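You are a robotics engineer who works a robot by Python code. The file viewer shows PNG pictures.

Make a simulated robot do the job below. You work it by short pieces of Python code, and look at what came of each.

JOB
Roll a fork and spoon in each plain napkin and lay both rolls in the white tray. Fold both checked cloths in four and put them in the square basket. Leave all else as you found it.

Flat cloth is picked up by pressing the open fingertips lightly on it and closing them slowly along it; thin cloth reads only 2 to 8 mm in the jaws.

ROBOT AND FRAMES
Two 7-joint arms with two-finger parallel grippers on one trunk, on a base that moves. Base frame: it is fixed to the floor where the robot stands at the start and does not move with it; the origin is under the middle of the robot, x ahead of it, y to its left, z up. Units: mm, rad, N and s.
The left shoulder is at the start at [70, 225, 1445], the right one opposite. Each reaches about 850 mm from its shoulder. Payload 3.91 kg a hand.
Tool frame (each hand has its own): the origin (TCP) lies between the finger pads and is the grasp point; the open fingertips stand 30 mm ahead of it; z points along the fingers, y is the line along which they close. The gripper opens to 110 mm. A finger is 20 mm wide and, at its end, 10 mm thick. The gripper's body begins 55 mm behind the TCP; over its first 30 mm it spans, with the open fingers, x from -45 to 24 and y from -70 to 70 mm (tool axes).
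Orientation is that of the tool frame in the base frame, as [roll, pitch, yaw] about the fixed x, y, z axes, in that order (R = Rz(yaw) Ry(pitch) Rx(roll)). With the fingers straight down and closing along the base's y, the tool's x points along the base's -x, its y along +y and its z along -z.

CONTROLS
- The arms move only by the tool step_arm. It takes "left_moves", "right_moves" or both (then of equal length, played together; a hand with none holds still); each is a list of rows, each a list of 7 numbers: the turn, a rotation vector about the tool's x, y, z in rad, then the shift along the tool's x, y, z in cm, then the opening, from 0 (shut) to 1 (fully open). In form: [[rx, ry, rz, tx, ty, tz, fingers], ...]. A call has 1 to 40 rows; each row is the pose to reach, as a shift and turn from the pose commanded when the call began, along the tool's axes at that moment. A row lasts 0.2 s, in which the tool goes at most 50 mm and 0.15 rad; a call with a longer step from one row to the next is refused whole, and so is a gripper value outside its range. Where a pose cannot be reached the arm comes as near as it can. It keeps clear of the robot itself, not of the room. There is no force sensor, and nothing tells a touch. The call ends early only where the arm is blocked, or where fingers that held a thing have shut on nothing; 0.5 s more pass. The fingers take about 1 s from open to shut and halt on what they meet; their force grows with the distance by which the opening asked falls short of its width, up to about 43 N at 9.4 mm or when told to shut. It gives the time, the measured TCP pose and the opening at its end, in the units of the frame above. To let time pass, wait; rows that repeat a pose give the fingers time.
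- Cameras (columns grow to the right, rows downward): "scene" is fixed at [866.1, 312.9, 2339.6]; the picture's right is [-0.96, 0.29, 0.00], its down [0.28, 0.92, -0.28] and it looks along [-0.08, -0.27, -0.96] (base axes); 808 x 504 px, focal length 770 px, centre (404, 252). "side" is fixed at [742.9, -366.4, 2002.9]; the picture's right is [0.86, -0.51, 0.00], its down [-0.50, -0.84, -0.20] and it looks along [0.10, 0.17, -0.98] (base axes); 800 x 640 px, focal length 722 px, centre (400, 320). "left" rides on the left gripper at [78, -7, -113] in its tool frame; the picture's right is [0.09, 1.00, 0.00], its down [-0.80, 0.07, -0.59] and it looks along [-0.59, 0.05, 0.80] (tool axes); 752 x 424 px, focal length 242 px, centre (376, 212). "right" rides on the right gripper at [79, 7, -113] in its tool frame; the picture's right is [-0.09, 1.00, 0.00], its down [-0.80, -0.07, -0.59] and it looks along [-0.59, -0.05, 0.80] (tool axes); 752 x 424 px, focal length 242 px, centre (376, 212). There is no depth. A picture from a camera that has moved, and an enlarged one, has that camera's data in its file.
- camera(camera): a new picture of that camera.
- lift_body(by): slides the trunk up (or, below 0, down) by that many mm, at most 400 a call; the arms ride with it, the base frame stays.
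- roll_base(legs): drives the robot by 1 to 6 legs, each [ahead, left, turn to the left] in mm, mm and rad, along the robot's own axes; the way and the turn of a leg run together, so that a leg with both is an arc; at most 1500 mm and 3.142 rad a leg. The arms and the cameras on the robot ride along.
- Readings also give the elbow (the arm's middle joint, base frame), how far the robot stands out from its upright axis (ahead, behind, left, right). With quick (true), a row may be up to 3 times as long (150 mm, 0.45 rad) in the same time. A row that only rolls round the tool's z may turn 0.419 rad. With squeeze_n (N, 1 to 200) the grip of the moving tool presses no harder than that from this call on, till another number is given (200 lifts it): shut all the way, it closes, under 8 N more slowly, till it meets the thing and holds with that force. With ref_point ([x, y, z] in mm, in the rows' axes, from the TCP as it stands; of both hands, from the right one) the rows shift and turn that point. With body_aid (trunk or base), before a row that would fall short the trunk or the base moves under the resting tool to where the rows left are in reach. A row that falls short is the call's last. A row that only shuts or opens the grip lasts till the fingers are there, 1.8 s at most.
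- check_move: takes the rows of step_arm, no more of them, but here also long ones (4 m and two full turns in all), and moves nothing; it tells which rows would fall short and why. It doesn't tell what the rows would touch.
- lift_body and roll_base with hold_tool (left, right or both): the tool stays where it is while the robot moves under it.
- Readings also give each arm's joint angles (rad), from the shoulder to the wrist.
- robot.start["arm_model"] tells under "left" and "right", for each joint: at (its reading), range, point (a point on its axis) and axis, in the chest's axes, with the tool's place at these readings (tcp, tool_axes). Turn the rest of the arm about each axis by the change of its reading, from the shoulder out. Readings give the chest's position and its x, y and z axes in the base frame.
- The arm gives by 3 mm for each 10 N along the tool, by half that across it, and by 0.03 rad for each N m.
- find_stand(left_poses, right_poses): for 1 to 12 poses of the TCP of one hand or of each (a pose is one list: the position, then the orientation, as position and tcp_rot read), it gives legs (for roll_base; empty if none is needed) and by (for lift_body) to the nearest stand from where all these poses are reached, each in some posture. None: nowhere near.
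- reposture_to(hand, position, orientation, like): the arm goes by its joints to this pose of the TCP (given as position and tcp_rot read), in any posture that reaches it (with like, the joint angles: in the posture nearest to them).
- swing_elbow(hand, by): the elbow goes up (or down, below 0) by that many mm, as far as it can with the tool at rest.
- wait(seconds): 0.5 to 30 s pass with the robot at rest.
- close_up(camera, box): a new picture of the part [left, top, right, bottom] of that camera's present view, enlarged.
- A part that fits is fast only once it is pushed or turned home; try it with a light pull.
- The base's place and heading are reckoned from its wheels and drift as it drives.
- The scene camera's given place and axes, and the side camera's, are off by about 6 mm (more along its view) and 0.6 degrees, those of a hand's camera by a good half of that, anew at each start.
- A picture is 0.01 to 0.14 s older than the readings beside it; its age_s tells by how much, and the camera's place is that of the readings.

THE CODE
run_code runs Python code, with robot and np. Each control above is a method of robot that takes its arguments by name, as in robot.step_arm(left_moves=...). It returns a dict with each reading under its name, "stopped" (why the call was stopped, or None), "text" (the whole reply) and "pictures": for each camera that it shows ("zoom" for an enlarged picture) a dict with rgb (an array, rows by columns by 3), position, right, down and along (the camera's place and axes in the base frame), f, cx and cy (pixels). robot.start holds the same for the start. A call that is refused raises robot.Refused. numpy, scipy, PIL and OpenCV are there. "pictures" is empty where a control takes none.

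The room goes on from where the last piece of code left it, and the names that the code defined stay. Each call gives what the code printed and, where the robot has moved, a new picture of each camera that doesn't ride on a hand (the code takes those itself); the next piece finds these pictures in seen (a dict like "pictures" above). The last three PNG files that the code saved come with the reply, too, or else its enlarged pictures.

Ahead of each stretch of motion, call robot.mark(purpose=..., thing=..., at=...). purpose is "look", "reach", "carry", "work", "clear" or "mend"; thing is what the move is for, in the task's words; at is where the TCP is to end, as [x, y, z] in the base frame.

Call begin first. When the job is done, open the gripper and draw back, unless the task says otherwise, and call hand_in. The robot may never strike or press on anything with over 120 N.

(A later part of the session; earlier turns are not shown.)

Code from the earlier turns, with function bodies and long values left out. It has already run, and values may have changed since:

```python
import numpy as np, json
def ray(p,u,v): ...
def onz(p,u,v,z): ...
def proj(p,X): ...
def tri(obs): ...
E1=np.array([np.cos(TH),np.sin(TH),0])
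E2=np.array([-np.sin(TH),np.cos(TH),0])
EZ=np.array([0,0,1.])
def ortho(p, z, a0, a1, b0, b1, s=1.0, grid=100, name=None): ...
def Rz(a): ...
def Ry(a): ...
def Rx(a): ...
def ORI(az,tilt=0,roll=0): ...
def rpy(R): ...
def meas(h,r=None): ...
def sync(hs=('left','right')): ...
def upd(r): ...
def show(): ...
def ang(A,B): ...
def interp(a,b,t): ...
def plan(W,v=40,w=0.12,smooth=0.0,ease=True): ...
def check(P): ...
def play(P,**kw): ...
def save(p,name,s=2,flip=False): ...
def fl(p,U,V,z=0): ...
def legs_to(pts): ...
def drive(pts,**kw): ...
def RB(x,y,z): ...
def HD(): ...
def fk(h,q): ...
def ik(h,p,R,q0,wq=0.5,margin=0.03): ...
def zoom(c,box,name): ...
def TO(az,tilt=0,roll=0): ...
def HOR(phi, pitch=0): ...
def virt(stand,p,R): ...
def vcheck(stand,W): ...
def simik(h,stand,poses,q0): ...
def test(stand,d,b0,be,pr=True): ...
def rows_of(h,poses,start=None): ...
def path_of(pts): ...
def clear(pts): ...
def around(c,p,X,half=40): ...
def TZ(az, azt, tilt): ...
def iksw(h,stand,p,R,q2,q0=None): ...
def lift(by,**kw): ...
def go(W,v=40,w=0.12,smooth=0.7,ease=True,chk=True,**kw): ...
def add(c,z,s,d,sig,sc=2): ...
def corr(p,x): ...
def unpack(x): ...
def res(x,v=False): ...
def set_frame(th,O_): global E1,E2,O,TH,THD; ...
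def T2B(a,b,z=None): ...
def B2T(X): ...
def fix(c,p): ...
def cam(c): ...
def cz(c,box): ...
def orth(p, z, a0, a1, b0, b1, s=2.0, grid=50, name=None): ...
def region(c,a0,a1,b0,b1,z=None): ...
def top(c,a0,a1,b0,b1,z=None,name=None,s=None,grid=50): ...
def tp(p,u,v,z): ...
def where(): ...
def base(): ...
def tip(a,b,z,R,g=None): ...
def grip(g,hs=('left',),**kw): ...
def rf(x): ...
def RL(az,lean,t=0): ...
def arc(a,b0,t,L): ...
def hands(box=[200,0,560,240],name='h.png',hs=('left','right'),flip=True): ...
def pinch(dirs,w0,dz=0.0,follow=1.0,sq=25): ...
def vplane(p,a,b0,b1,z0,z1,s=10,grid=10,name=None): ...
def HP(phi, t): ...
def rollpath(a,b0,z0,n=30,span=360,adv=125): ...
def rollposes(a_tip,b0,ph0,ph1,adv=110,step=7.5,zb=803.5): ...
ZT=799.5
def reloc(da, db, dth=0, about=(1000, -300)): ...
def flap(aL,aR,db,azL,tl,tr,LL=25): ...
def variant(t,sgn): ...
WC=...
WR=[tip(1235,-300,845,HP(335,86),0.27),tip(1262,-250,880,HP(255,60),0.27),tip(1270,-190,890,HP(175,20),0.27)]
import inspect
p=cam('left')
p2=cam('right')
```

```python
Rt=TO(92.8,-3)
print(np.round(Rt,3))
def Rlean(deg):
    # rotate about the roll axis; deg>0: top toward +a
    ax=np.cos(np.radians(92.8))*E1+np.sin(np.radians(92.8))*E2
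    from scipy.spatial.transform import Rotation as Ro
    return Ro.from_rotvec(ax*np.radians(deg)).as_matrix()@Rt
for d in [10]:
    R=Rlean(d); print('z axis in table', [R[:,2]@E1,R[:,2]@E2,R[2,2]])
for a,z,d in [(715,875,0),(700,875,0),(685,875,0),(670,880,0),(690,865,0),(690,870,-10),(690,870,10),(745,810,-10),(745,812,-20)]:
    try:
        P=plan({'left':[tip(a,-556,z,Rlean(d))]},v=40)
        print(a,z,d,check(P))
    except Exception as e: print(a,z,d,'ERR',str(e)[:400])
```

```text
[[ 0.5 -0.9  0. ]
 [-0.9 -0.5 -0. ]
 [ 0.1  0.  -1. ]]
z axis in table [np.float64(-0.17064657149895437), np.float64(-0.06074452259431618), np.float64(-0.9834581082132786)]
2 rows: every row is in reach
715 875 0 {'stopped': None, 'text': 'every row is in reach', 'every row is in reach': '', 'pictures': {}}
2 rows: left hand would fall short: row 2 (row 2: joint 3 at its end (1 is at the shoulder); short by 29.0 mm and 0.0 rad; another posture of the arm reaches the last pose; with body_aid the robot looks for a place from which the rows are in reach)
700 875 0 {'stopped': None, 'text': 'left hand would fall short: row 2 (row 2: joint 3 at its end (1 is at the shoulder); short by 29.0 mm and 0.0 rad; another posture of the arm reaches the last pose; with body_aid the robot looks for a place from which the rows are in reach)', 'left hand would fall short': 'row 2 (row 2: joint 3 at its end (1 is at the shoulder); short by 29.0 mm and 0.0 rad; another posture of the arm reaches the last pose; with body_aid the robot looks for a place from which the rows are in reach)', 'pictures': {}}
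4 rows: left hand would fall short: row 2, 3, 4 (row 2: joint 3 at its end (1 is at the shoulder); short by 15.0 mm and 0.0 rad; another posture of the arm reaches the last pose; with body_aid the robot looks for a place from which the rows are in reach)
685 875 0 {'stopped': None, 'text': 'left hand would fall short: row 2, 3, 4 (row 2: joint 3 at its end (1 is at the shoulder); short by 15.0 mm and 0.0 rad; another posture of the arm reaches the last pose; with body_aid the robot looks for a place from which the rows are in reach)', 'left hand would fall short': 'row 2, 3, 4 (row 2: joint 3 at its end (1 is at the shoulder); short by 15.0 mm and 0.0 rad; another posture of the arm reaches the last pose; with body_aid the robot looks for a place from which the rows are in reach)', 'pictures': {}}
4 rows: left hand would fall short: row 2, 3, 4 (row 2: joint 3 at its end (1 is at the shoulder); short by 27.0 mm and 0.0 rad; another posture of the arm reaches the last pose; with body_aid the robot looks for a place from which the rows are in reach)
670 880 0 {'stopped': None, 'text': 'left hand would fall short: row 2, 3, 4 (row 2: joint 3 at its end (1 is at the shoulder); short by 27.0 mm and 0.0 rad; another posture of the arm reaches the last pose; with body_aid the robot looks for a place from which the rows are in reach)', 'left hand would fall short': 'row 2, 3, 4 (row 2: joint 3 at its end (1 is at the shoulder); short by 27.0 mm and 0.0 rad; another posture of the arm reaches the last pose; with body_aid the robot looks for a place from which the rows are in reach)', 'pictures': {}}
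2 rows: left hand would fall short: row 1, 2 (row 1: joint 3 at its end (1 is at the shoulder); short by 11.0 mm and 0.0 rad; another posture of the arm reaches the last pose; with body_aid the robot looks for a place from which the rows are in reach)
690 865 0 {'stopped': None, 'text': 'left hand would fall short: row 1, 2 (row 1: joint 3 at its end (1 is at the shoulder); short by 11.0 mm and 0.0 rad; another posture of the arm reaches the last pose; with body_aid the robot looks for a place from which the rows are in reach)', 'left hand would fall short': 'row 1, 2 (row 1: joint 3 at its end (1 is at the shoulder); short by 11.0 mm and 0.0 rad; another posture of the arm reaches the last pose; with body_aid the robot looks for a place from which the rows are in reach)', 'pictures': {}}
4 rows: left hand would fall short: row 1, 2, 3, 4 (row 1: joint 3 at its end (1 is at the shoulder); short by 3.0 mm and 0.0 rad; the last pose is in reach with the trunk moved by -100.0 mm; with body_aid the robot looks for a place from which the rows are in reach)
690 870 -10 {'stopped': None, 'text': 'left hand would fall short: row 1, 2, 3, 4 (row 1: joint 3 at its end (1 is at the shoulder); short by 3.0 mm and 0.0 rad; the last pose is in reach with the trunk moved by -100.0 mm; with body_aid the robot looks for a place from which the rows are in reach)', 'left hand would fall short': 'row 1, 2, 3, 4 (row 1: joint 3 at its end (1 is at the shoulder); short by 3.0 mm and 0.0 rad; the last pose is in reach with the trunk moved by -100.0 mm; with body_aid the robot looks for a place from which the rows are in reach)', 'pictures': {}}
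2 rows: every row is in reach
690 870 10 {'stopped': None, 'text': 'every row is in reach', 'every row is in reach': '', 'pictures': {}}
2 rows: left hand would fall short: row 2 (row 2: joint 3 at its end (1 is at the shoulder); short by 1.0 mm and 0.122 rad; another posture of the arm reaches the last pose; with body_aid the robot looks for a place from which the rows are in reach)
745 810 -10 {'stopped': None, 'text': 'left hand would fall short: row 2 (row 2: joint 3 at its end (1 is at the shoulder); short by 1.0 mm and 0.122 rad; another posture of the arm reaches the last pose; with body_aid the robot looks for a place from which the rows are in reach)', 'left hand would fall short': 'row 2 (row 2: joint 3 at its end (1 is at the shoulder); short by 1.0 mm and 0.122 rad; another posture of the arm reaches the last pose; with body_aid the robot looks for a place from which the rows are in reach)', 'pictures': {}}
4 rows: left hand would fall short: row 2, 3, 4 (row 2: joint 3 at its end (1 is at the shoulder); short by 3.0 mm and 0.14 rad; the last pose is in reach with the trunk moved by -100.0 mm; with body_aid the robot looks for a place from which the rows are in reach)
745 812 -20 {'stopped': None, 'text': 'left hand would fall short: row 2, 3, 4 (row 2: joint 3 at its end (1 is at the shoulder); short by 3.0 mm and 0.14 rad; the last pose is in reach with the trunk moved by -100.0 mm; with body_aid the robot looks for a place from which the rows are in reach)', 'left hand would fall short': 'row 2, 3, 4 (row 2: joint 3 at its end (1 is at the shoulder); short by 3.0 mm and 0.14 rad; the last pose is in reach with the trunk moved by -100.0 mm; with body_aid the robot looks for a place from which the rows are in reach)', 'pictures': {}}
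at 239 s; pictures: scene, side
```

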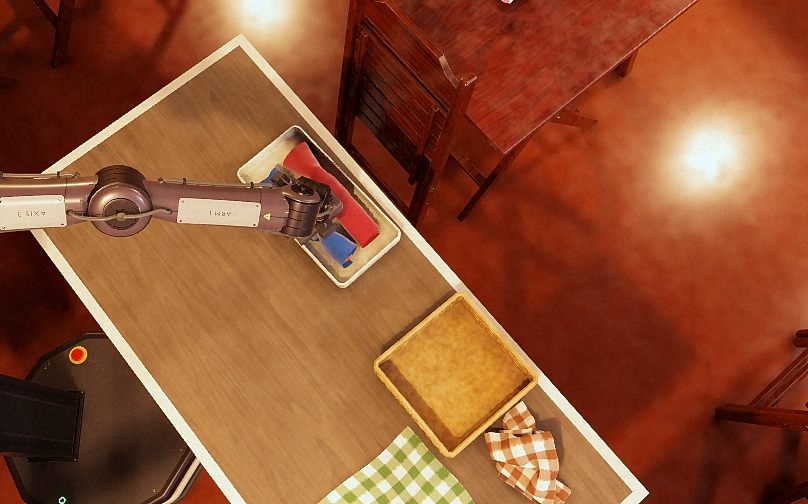

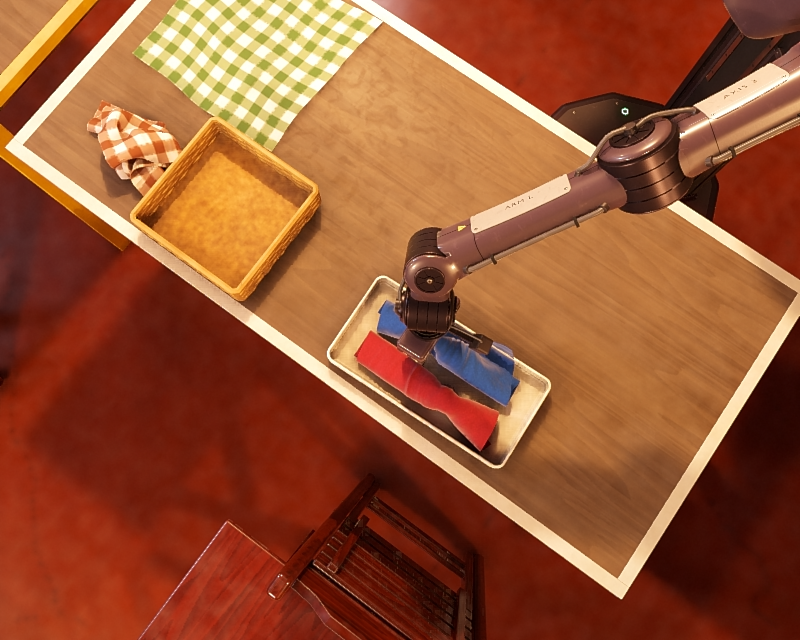

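```python
robot.mark(purpose='mend',thing='blue napkin roll',at=[float(x) for x in T2B(705,-556,905)])
r=go({'left':[tip(728,-555,850,Rlean(3)),tip(705,-556,878,Rlean(8))]},v=22)
print(where())
p=cam('left'); save(p,'l.png',2,False)
q=top('side',570,860,-820,-380,ZT+60)
```

```text
left TCP [ 709.8 -553.7  907.9] tip [ 705.7 -555.3  878.2] err [0.7 0.6 0.2] w 19.0 q [1.5, 0.43, -2.08, 0.62, -1.15, 0.24, 1.04] elb [ 962.  -717.3 1260. ]
right TCP [1280.3 -190.7  918.3] tip [1269.9 -190.8  890.1] err [ 0.  -0.7  0.1] w 28.8 q [0.21, 1.08, -0.37, 1.97, -1.26, -0.42, 1.19] elb [1659.9 -227.8 1150. ]
t 240.2 base [1444.2 -679.2  140.6] chest z 1289.1 None
None
at 241 s; pictures: scene, side, l.png, side_top.png
```

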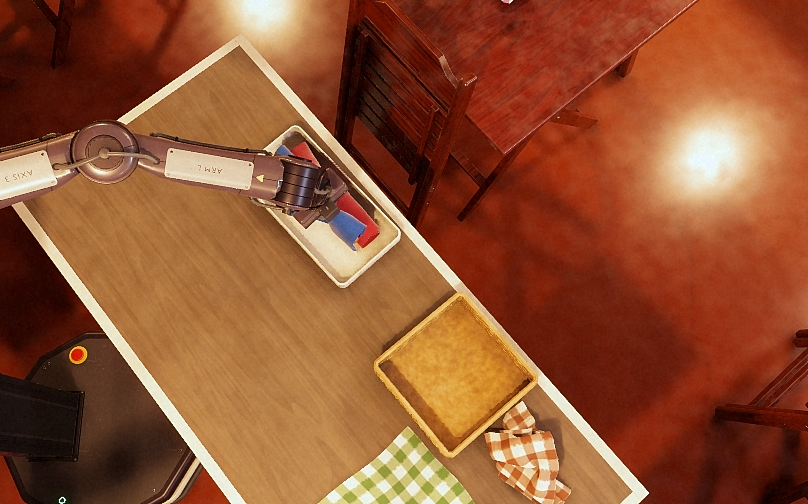

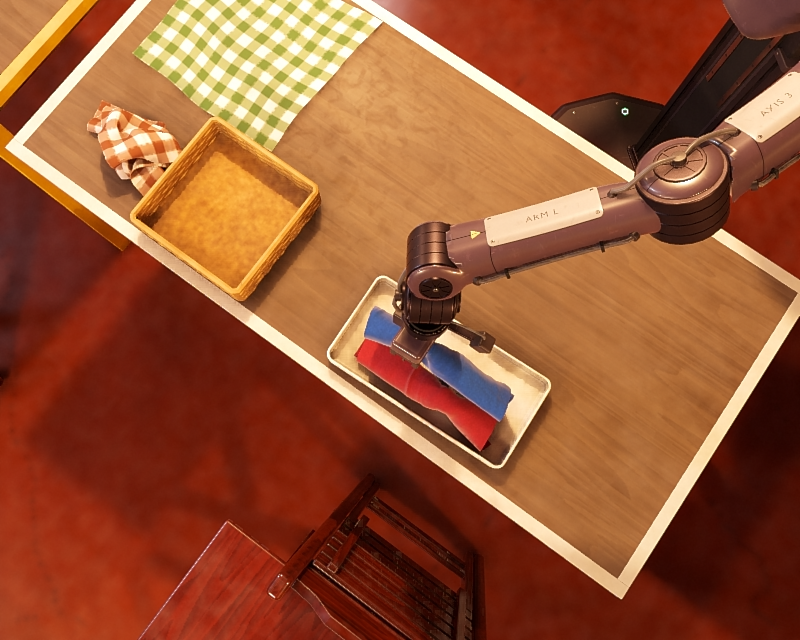

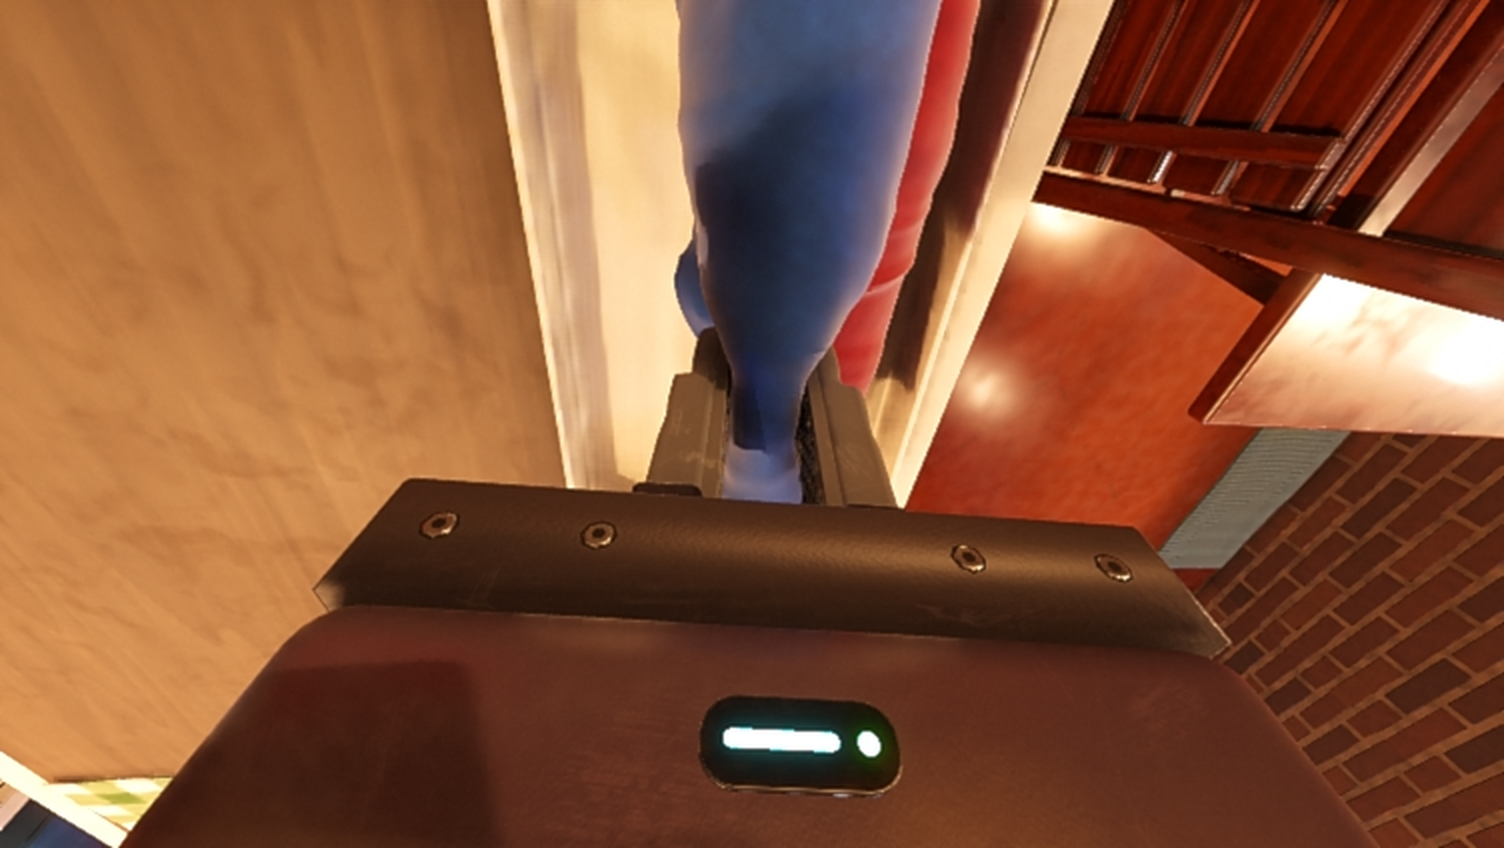

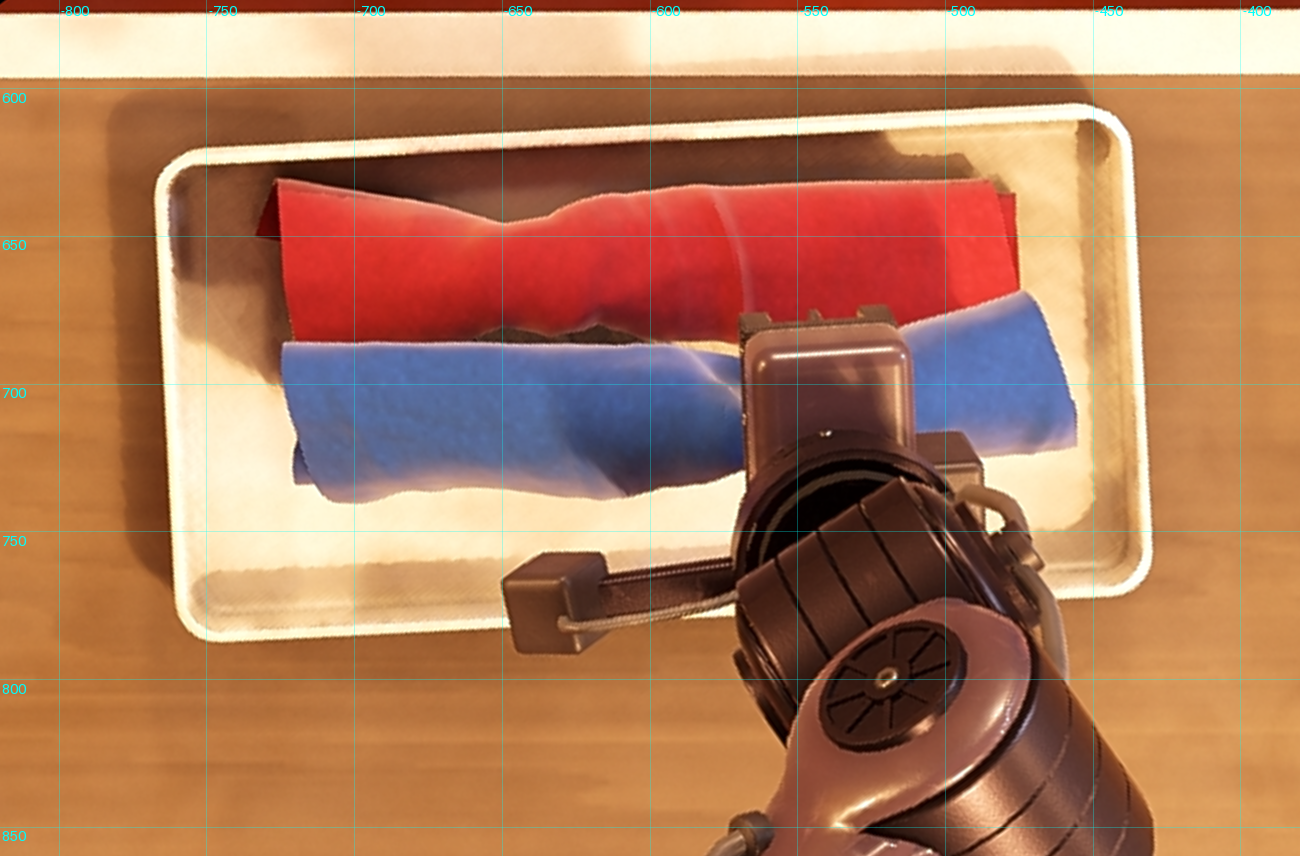

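```python
robot.mark(purpose='mend',thing='blue napkin roll',at=[float(x) for x in T2B(745,-554,839)])
r=go({'left':[tip(705,-556,858,Rlean(9)),tip(720,-555.5,842,Rlean(7)),tip(740,-555,824,Rlean(3)),tip(748,-554.5,814,Rlean(0))]},v=12)
print(where())
p=cam('left'); save(p,'l.png',2,False)
q=top('side',570,860,-820,-380,ZT+20)
```

```text
left TCP [ 747.8 -552.1  844.2] tip [ 747.7 -553.7  814.2] err [-0.1  0.8  0.2] w 19.0 q [1.35, 0.31, -2.11, 0.41, -1.13, 0.41, 0.99] elb [ 981.5 -688.8 1215. ]
right TCP [1280.4 -190.5  918.3] tip [1270.  -190.5  890.1] err [ 0.1 -0.5  0.1] w 28.8 q [0.21, 1.08, -0.37, 1.97, -1.26, -0.42, 1.19] elb [1659.9 -227.8 1150. ]
t 242.7 base [1444.2 -679.2  140.6] chest z 1289.2 None
None
at 243 s; pictures: scene, side, l.png, side_top.png
```

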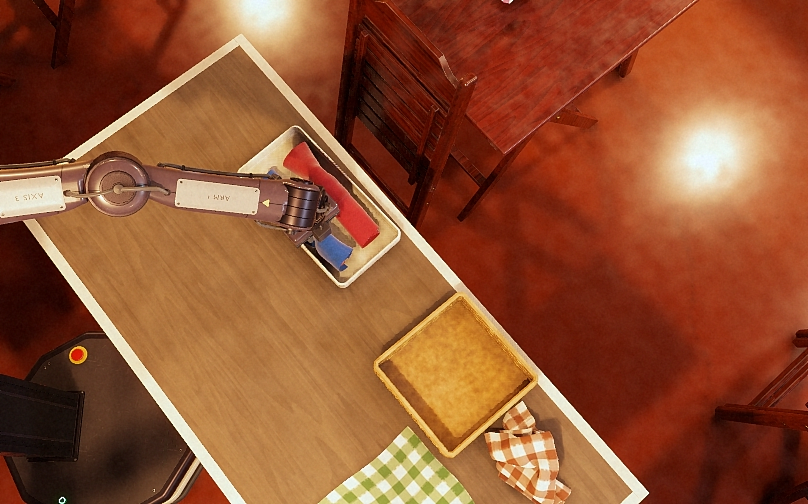

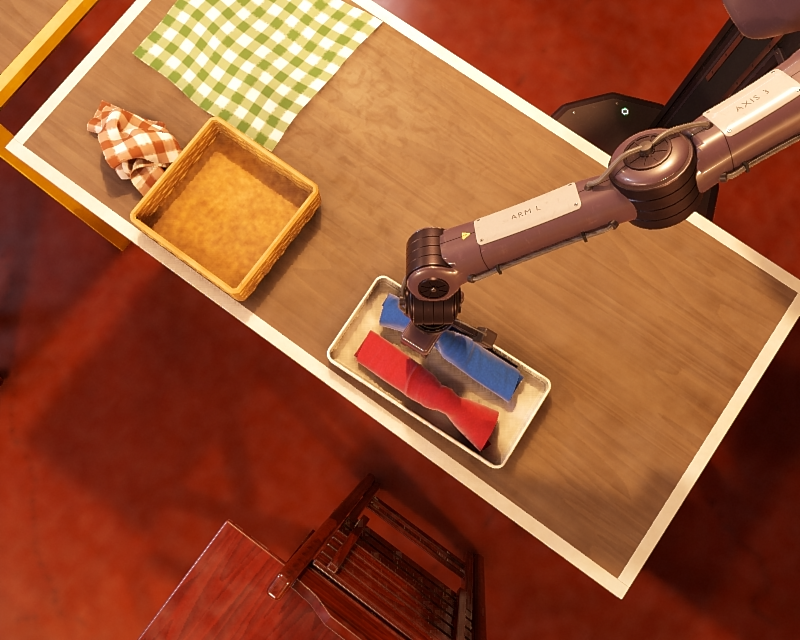

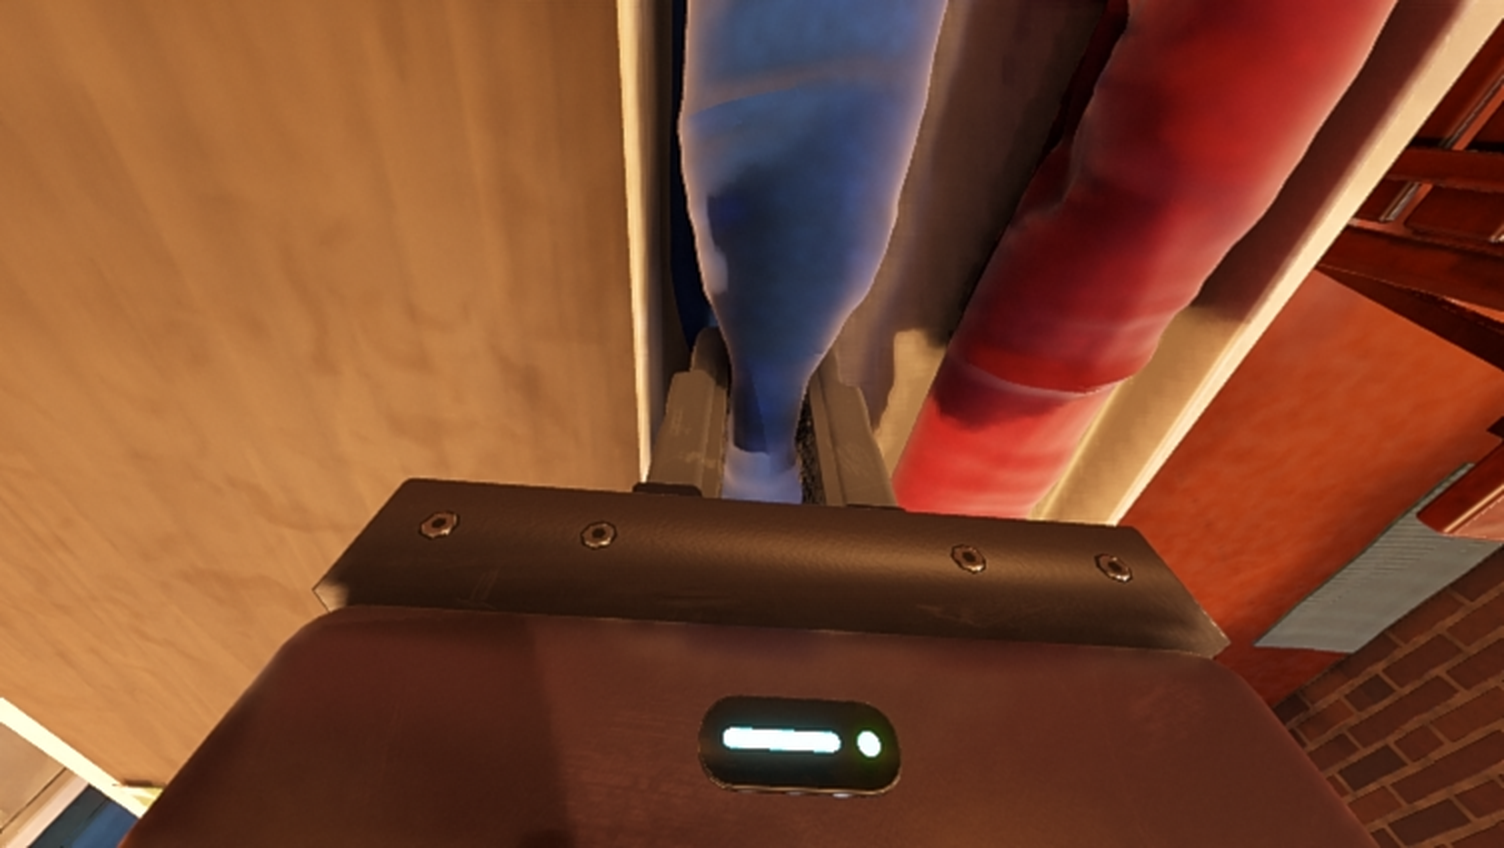

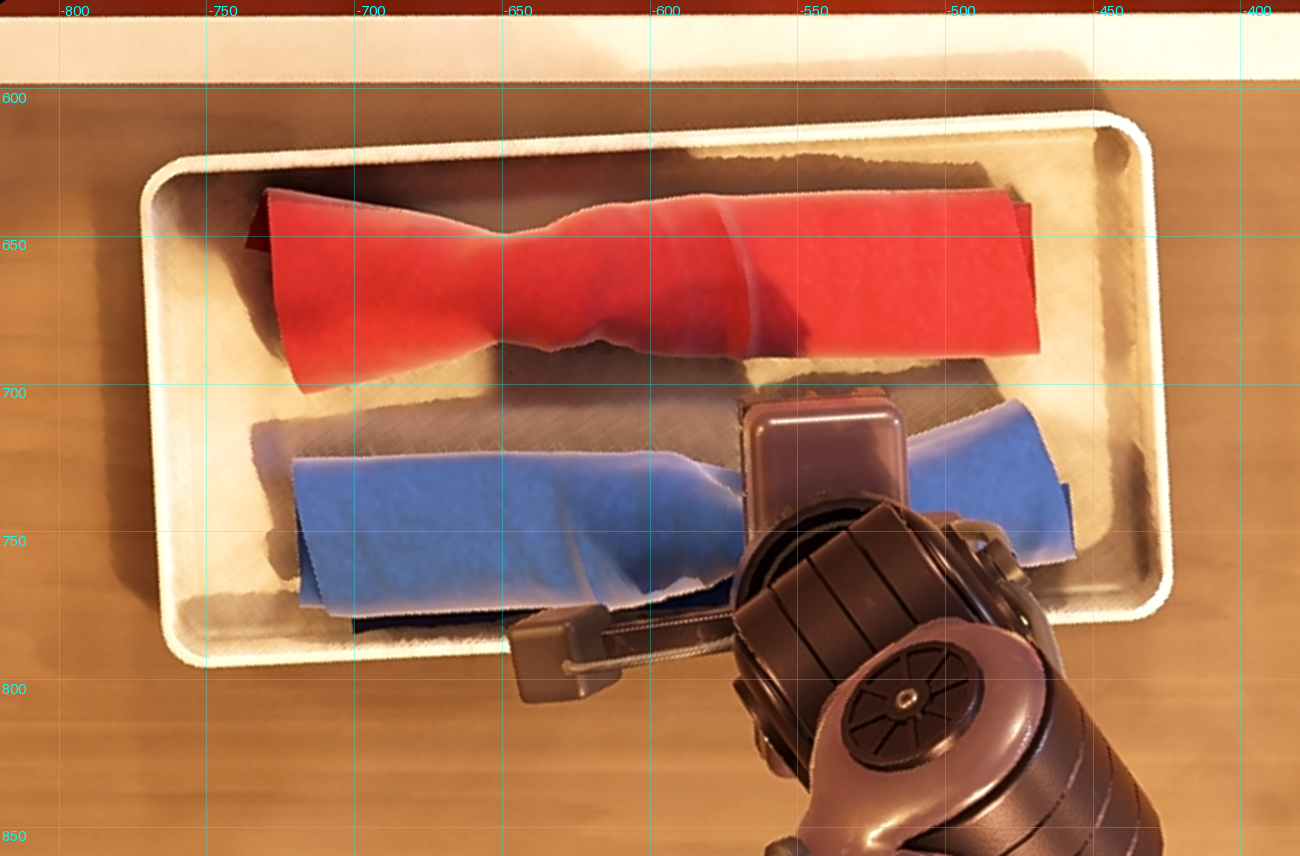

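```python
import PIL.Image as I
z=cz('left',[280,0,420,200]); 
im=np.clip((z['rgb']/255.0)**0.55*255,0,255).astype(np.uint8); I.fromarray(im).save('a.png')
z2=cz('side',[470,340,540,410])
im=np.clip((z2['rgb']/255.0)**0.55*255,0,255).astype(np.uint8); I.fromarray(im).save('b.png')
z3=cz('scene',[240,150,370,290])
im=np.clip((z3['rgb']/255.0)**0.7*255,0,255).astype(np.uint8); I.fromarray(im).save('c.png')
```

```text
at 243 s; pictures: a.png, b.png, c.png
```

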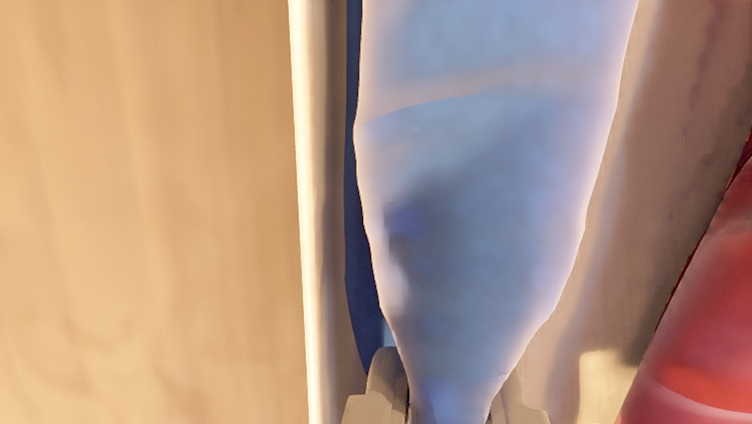

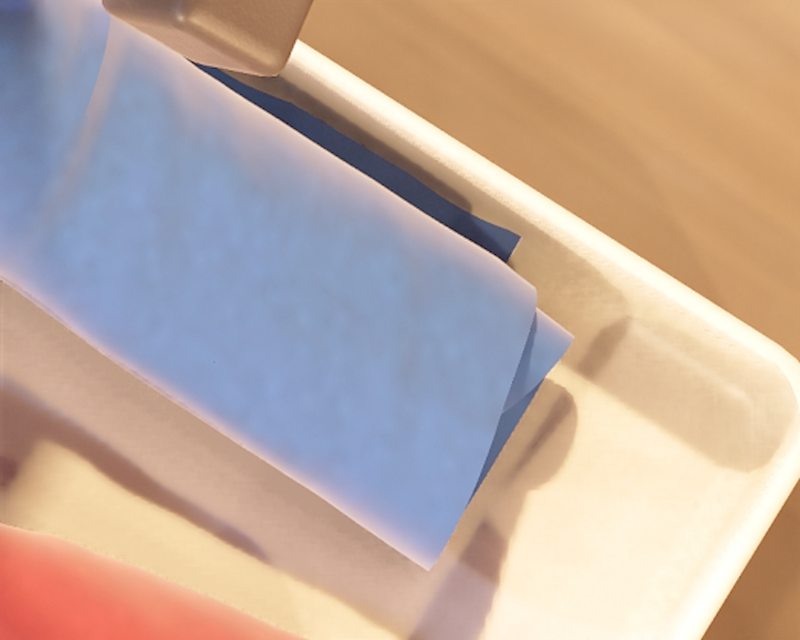

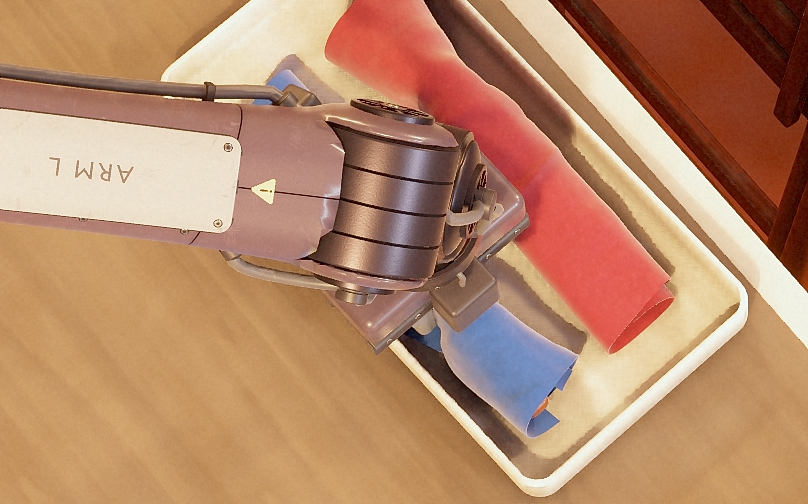

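```python
robot.mark(purpose='clear',thing='blue napkin roll',at=[float(x) for x in T2B(745,-554,930)])
r=go({'left':[tip(744.5,-554.5,809.2,Rlean(0))]},v=5)
r=go({'left':[tip(744.0,-554.5,809.6,Rlean(0),24/110),tip(743.0,-554.5,810.2,Rlean(0),32/110),tip(742,-554.5,811.5,Rlean(0),41/110)]},v=1.2,smooth=0,ease=False)
print(where())
r=go({'left':[tip(742.5,-554.5,835,Rlean(0),44/110),tip(750,-554.5,890,Rlean(3),44/110)]},v=[10,25])
print(where())
p=cam('left'); save(p,'l.png',2,False)
q=top('side',570,860,-820,-380,ZT+20)
```

```text
left TCP [ 741.6 -551.9  842.2] tip [ 741.8 -553.4  812.2] err [-0.3  1.   0.7] w 41.0 q [1.32, 0.23, -2.24, 0.28, -1.1, 0.56, 1.0] elb [ 993.4 -672.2 1203. ]
right TCP [1280.4 -190.6  918.3] tip [1270.1 -190.6  890.1] err [ 0.2 -0.6  0.1] w 28.8 q [0.21, 1.08, -0.37, 1.97, -1.26, -0.42, 1.19] elb [1659.9 -227.8 1150. ]
t 245.2 base [1444.2 -679.2  140.6] chest z 1289.1 None
None
left TCP [ 752.1 -552.1  919.8] tip [ 750.6 -553.7  889.9] err [ 0.6  0.8 -0.1] w 44.0 q [1.52, 0.53, -1.93, 0.82, -1.27, 0.16, 1.06] elb [ 954.2 -744.5 1268. ]
right TCP [1280.3 -190.7  918.3] tip [1269.9 -190.8  890.1] err [ 0.  -0.7  0.1] w 28.8 q [0.21, 1.08, -0.37, 1.97, -1.26, -0.42, 1.19] elb [1659.9 -227.8 1150. ]
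t 247.6 base [1444.2 -679.2  140.6] chest z 1289.1 None
None
at 248 s; pictures: scene, side, l.png, side_top.png
```

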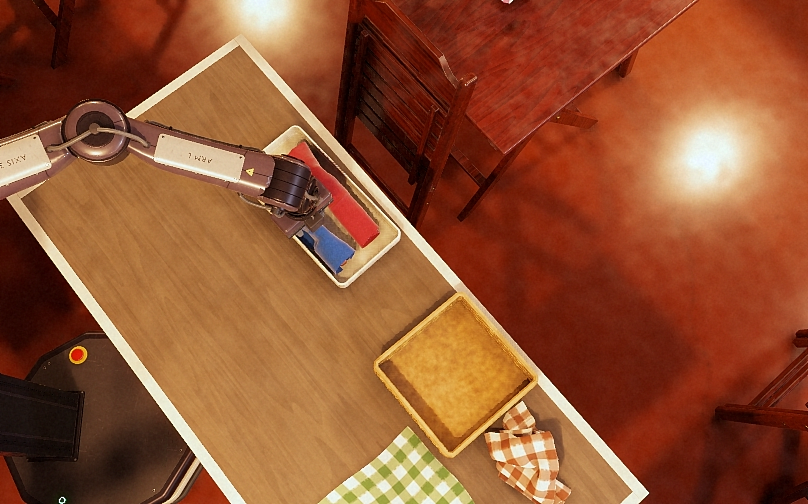

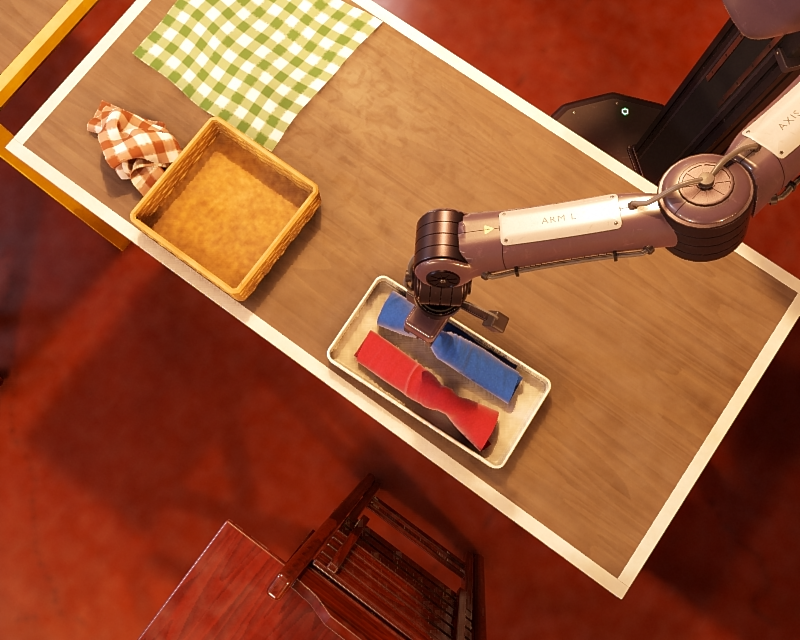

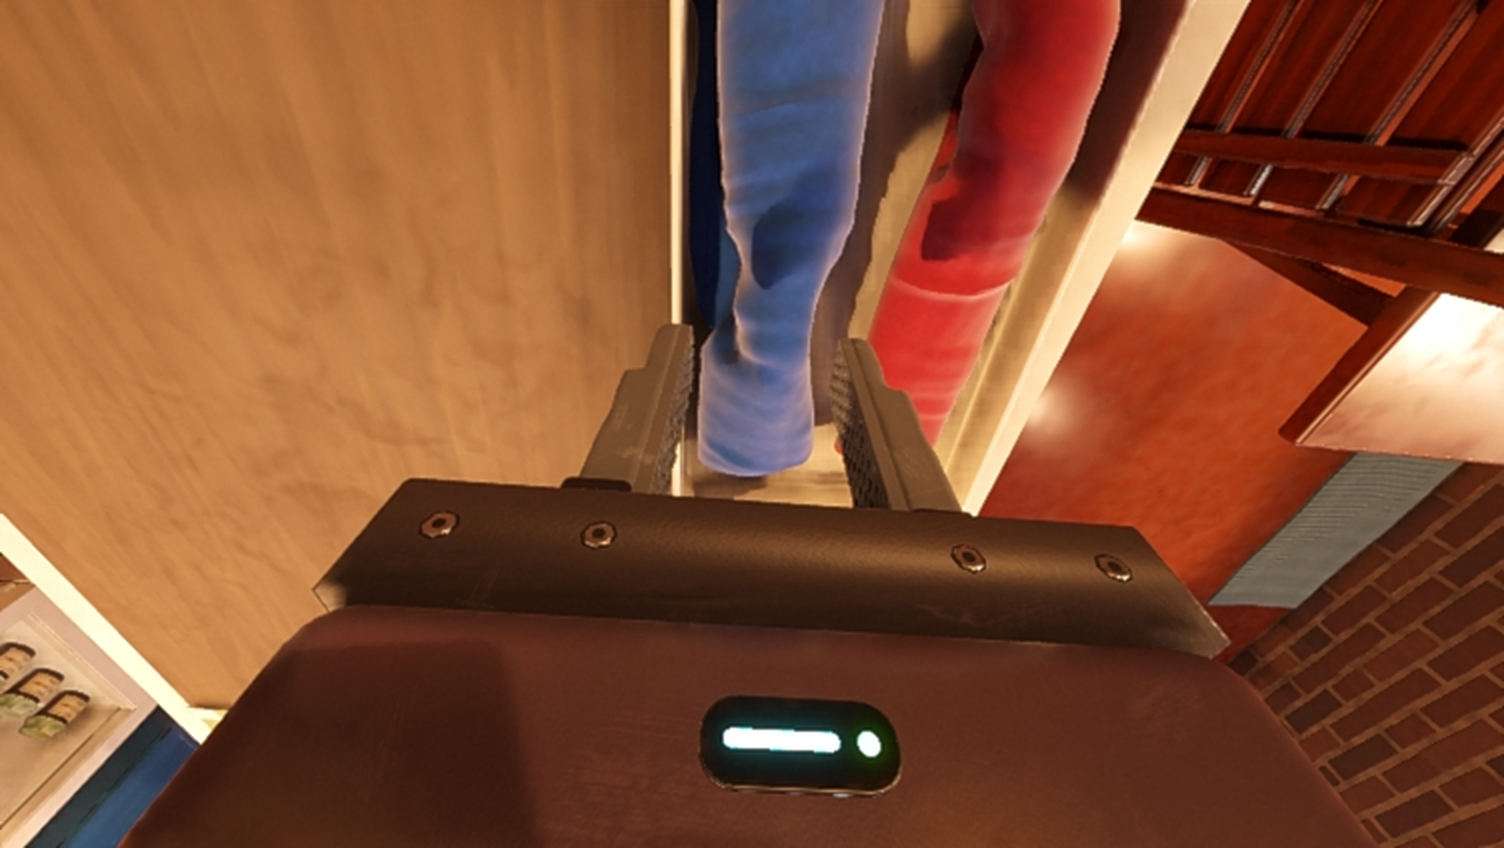

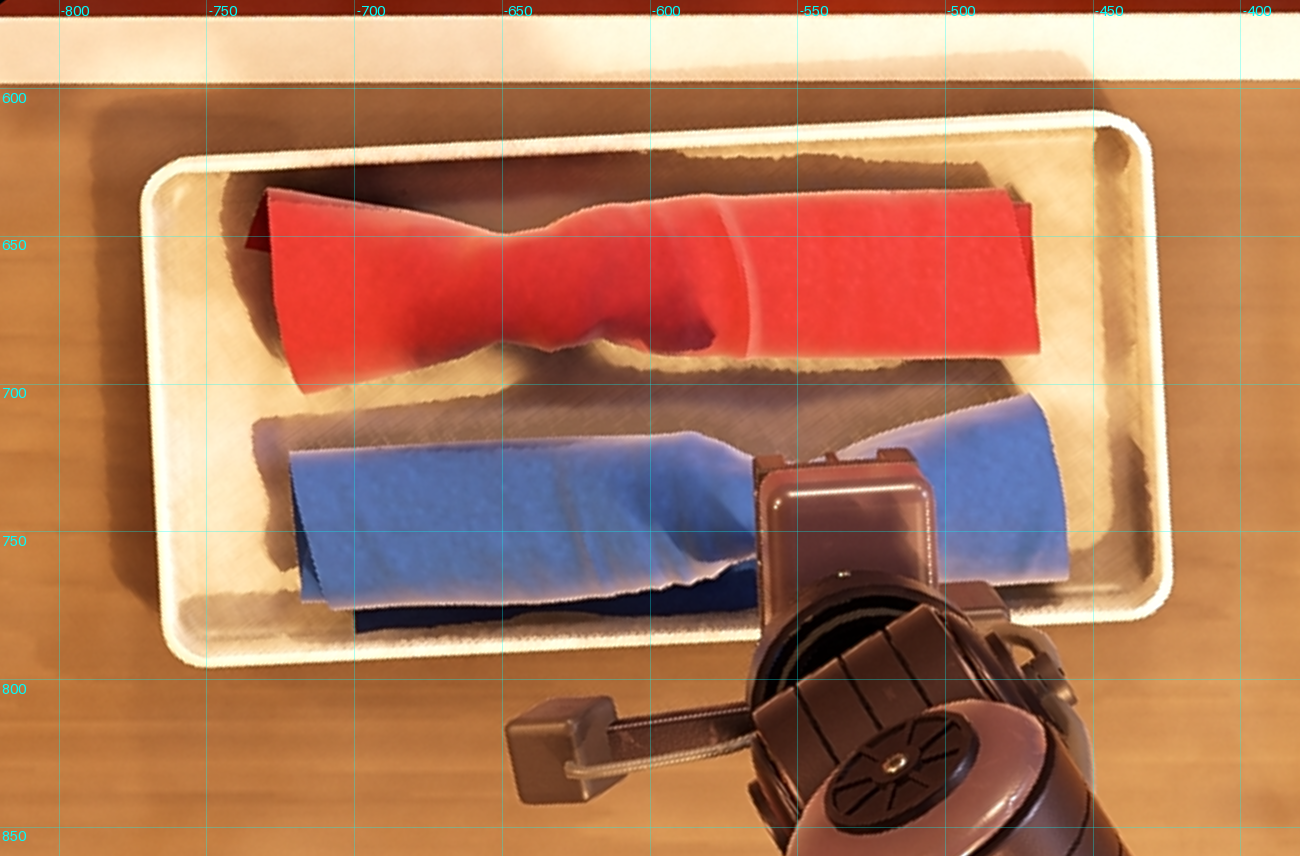

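```python
z3=cz('scene',[310,205,410,290])
im=np.clip((z3['rgb']/255.0)**0.7*255,0,255).astype(np.uint8); I.fromarray(im).resize((im.shape[1]*3//2,im.shape[0]*3//2),I.LANCZOS).save('c.png')
q=top('side',560,1220,-320,280,ZT+1.5,name='g.png')
```

```text
at 248 s; pictures: c.png, g.png
```

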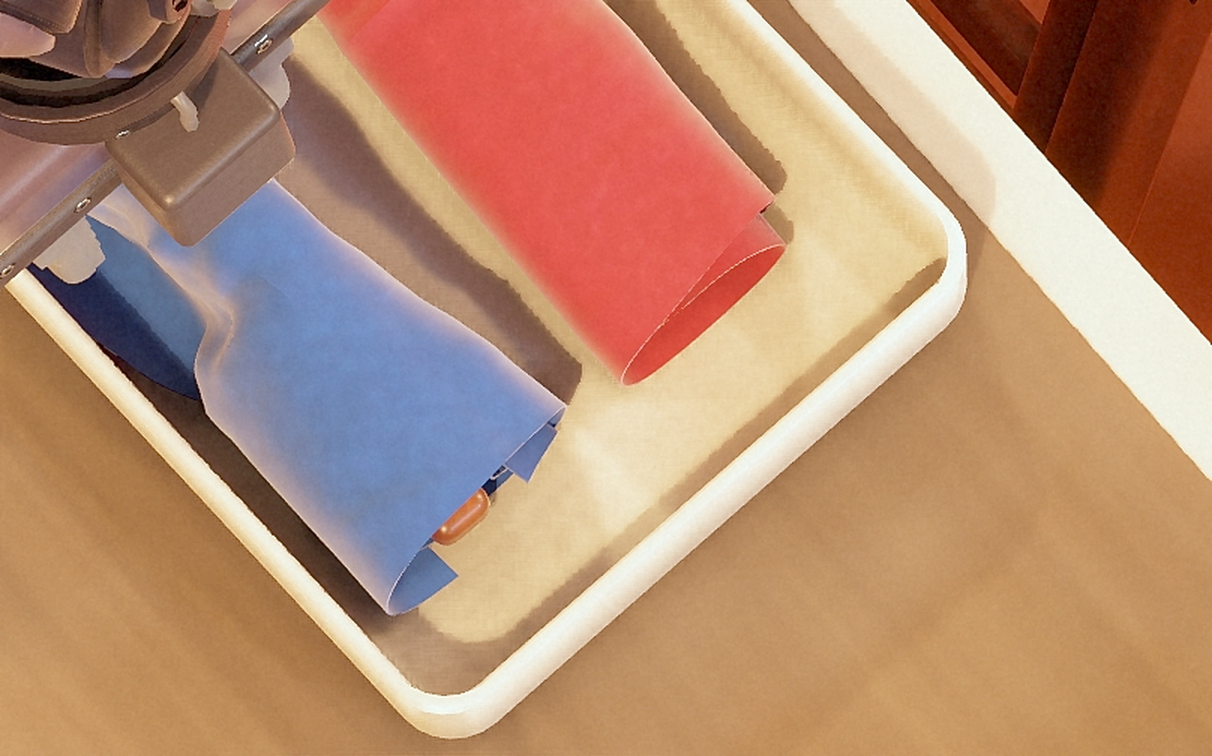

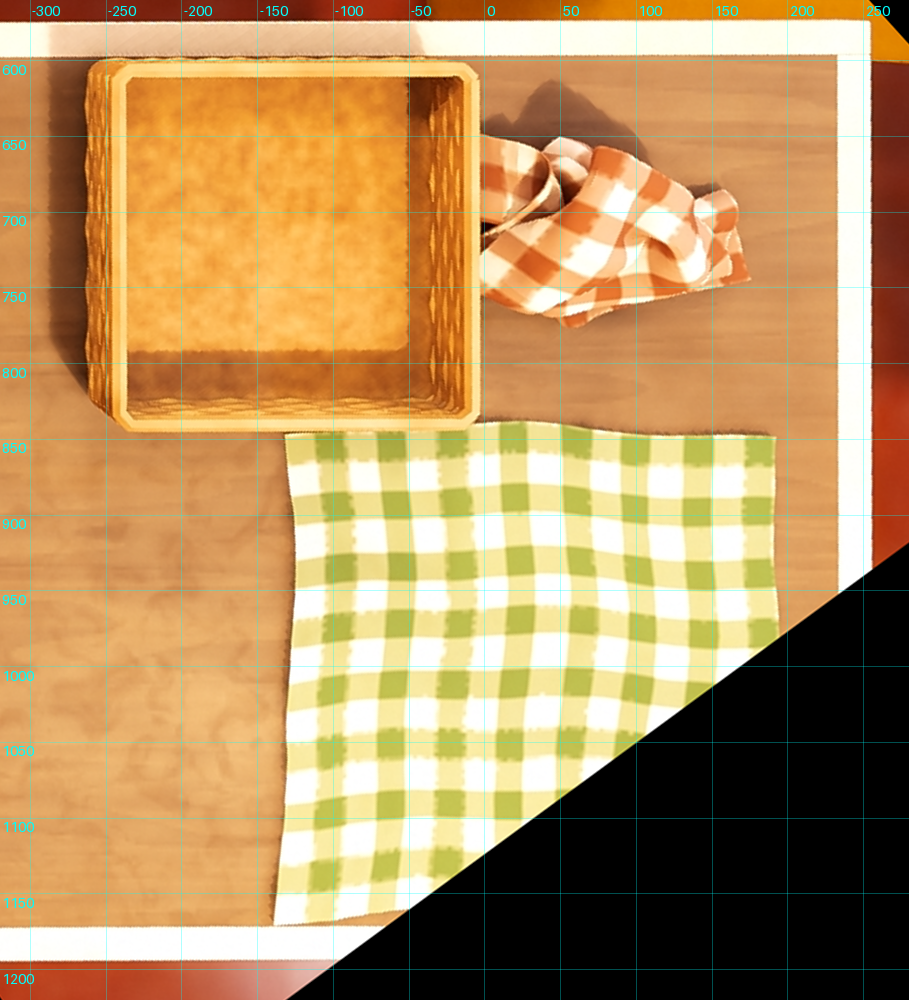

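```python
from scipy.spatial.transform import Rotation as Ro
def dirv(d): return np.cos(np.radians(d))*E1+np.sin(np.radians(d))*E2
def lean(R,d,ang):
    # top of the tool leans toward table direction d by ang degrees
    ax=np.cross(EZ,dirv(d))
    return Ro.from_rotvec(ax*np.radians(ang)).as_matrix()@R
def axes(R): return np.round(np.array([[R[:,i]@E1,R[:,i]@E2,R[2,i]] for i in range(3)]),2).tolist()
print(axes(TO(90)),axes(TO(270)),axes(lean(TO(90),0,30)),axes(HP(175,20)))
w=tip(1009,-118,800,TO(90)); print(w)
import dis,io
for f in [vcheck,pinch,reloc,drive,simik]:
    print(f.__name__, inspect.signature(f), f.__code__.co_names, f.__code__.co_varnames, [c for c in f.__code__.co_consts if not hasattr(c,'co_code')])
for h in ['left','right']:
    print(h,[np.round(j['range'],2).tolist() for j in robot.start['arm_model'][h]['joints']] if 'joints' in robot.start['arm_model'][h] else robot.start['arm_model'][h])
```

```text
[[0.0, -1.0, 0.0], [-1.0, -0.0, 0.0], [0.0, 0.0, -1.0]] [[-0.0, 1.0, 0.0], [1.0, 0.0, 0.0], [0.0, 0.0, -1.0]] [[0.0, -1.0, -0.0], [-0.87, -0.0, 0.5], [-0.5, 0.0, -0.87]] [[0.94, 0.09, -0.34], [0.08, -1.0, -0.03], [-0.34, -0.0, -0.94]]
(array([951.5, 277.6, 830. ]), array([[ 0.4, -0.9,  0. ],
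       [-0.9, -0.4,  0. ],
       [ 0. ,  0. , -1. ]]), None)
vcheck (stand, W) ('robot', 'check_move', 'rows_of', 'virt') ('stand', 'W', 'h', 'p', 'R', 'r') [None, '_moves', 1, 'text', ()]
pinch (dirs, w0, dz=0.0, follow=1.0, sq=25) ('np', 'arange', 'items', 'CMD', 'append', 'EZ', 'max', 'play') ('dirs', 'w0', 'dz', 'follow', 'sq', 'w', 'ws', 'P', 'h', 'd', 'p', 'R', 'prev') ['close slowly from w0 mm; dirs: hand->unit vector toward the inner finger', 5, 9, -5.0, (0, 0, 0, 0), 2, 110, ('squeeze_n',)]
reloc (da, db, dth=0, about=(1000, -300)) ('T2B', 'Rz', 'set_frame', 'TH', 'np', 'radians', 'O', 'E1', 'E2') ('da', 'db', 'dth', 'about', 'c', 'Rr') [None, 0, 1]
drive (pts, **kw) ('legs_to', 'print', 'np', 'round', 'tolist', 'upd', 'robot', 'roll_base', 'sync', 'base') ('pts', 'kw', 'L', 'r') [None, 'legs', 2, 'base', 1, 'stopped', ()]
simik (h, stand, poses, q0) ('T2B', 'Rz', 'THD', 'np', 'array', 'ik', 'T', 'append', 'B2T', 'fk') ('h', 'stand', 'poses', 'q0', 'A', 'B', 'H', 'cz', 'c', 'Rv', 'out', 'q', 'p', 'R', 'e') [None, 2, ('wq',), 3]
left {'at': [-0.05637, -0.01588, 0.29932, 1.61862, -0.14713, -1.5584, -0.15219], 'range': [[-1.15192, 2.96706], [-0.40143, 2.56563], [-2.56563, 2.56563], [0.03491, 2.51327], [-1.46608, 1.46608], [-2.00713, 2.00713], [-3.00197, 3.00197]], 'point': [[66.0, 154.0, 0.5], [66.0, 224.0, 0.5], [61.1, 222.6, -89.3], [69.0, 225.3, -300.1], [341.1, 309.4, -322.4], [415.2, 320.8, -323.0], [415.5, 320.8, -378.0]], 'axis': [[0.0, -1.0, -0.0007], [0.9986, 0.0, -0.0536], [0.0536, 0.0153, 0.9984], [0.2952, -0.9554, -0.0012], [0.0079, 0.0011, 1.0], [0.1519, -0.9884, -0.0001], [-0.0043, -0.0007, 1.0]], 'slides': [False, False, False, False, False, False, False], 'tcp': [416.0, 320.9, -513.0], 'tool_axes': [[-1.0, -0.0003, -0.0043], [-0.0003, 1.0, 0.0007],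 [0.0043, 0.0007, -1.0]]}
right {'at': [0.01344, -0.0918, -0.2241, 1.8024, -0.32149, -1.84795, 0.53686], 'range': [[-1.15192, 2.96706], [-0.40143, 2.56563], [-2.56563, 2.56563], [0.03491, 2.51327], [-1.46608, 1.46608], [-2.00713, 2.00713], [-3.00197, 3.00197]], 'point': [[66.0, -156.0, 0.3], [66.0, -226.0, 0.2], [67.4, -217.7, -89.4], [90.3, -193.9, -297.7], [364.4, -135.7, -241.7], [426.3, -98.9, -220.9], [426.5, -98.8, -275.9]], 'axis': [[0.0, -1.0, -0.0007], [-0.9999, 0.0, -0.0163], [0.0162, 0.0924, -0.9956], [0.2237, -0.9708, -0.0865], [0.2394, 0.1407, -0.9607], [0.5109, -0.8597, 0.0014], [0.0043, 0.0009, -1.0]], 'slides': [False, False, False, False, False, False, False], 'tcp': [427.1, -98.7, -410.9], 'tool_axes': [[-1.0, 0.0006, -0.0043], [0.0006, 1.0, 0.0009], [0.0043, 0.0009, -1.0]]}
at 248 s; pictures: none, as the robot has not moved
```

```python
qL0=np.array([0.2,0.5,0.0,1.6,-0.3,-1.0,0.0]); 
def show(h,stand,W,q0):
    out=simik(h,stand,[(w[0],w[1]) for w in W],np.array(q0,float))
    for o,w in zip(out,W):
        print(h,np.round(B2T(w[0]+30*w[1][:,2])),[np.round(x,2).tolist() if np.ndim(x) else round(float(x),2) for x in o])
    return out
def seq(h,b0,b1,az,out_lean=0):
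    d=270 if h=='left' else 90
    R=lean(TO(az),d,out_lean)
    return [tip(1009,b0,890,R),tip(1009,b0,800,R),tip(1009,b0,930,R),tip(920,b1,975,R),tip(1000,b1,900,lean(R,0,15)),tip(1100,b1,812,lean(R,0,40))]
for stand in [(1430,-50,180,1340)]:
    show('left',stand,seq('left',-112,-285,90),[0.2,0.5,0,1.6,-0.3,-1.0,1.0])
    show('right',stand,seq('right',172,-1,270),[0.2,0.5,0,1.6,-0.3,-1.0,-1.0])
    print(vcheck(stand,{'left':[(w[0],w[1]) for w in seq('left',-112,-285,90)],'right':[(w[0],w[1]) for w in seq('right',172,-1,270)]}))
```

```text
left [1009. -112.  890.] [[0.05, -0.26, -0.1, 1.69, -0.92, -1.89, -0.56], 0.05, [1329.36, -195.68, 1052.34]]
left [1009. -112.  800.] [[0.1, -0.02, -0.3, 1.46, -0.8, -1.56, -0.47], 0.02, [1315.22, -262.24, 1044.1]]
left [1009. -112.  930.] [[0.04, -0.27, -0.15, 1.8, -0.71, -1.98, -0.74], 0.02, [1331.59, -190.81, 1053.45]]
left [ 920. -285.  975.] [[0.29, 0.0, 0.03, 1.7, -0.01, -1.98, -1.59], 8.1, [1257.65, -275.6, 1059.32]]
left [1000. -285.  900.] [[-0.22, -0.02, 0.05, 2.04, -0.02, -1.56, -1.6], 0.02, [1410.39, -267.67, 1043.55]]
left [1100. -285.  812.] [[-0.83, -0.06, 0.08, 2.05, -0.08, -0.52, -1.59], 0.03, [1571.13, -257.65, 1123.22]]
right [1009.  172.  890.] [[-0.05, -0.08, 0.1, 1.88, -0.32, -1.83, -1.37], 0.03, [1359.29, 152.51, 1040.55]]
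right [1009.  172.  800.] [[-0.08, -0.0, 0.05, 1.65, -0.29, -1.57, -1.33], 0.01, [1366.61, 175.8, 1039.6]]
right [1009.  172.  930.] [[-0.02, -0.1, 0.09, 1.96, -0.27, -1.94, -1.42], 0.01, [1349.76, 148.53, 1041.19]]
right [920.  -1. 975.] [[0.37, -0.19, -0.28, 1.55, -0.17, -1.97, -1.08], 0.02, [1238.74, 113.76, 1074.11]]
right [1000.   -1.  900.] [[0.02, 0.15, -0.59, 1.89, -0.12, -1.61, -0.84], 0.02, [1339.52, 211.01, 1042.64]]
right [1100.   -1.  812.] [[-0.28, 0.33, -1.08, 1.82, 1.01, -0.71, -1.43], 0.05, [1433.15, 257.65, 1059.28]]
every row is in reach
at 248 s; pictures: scene, side
```

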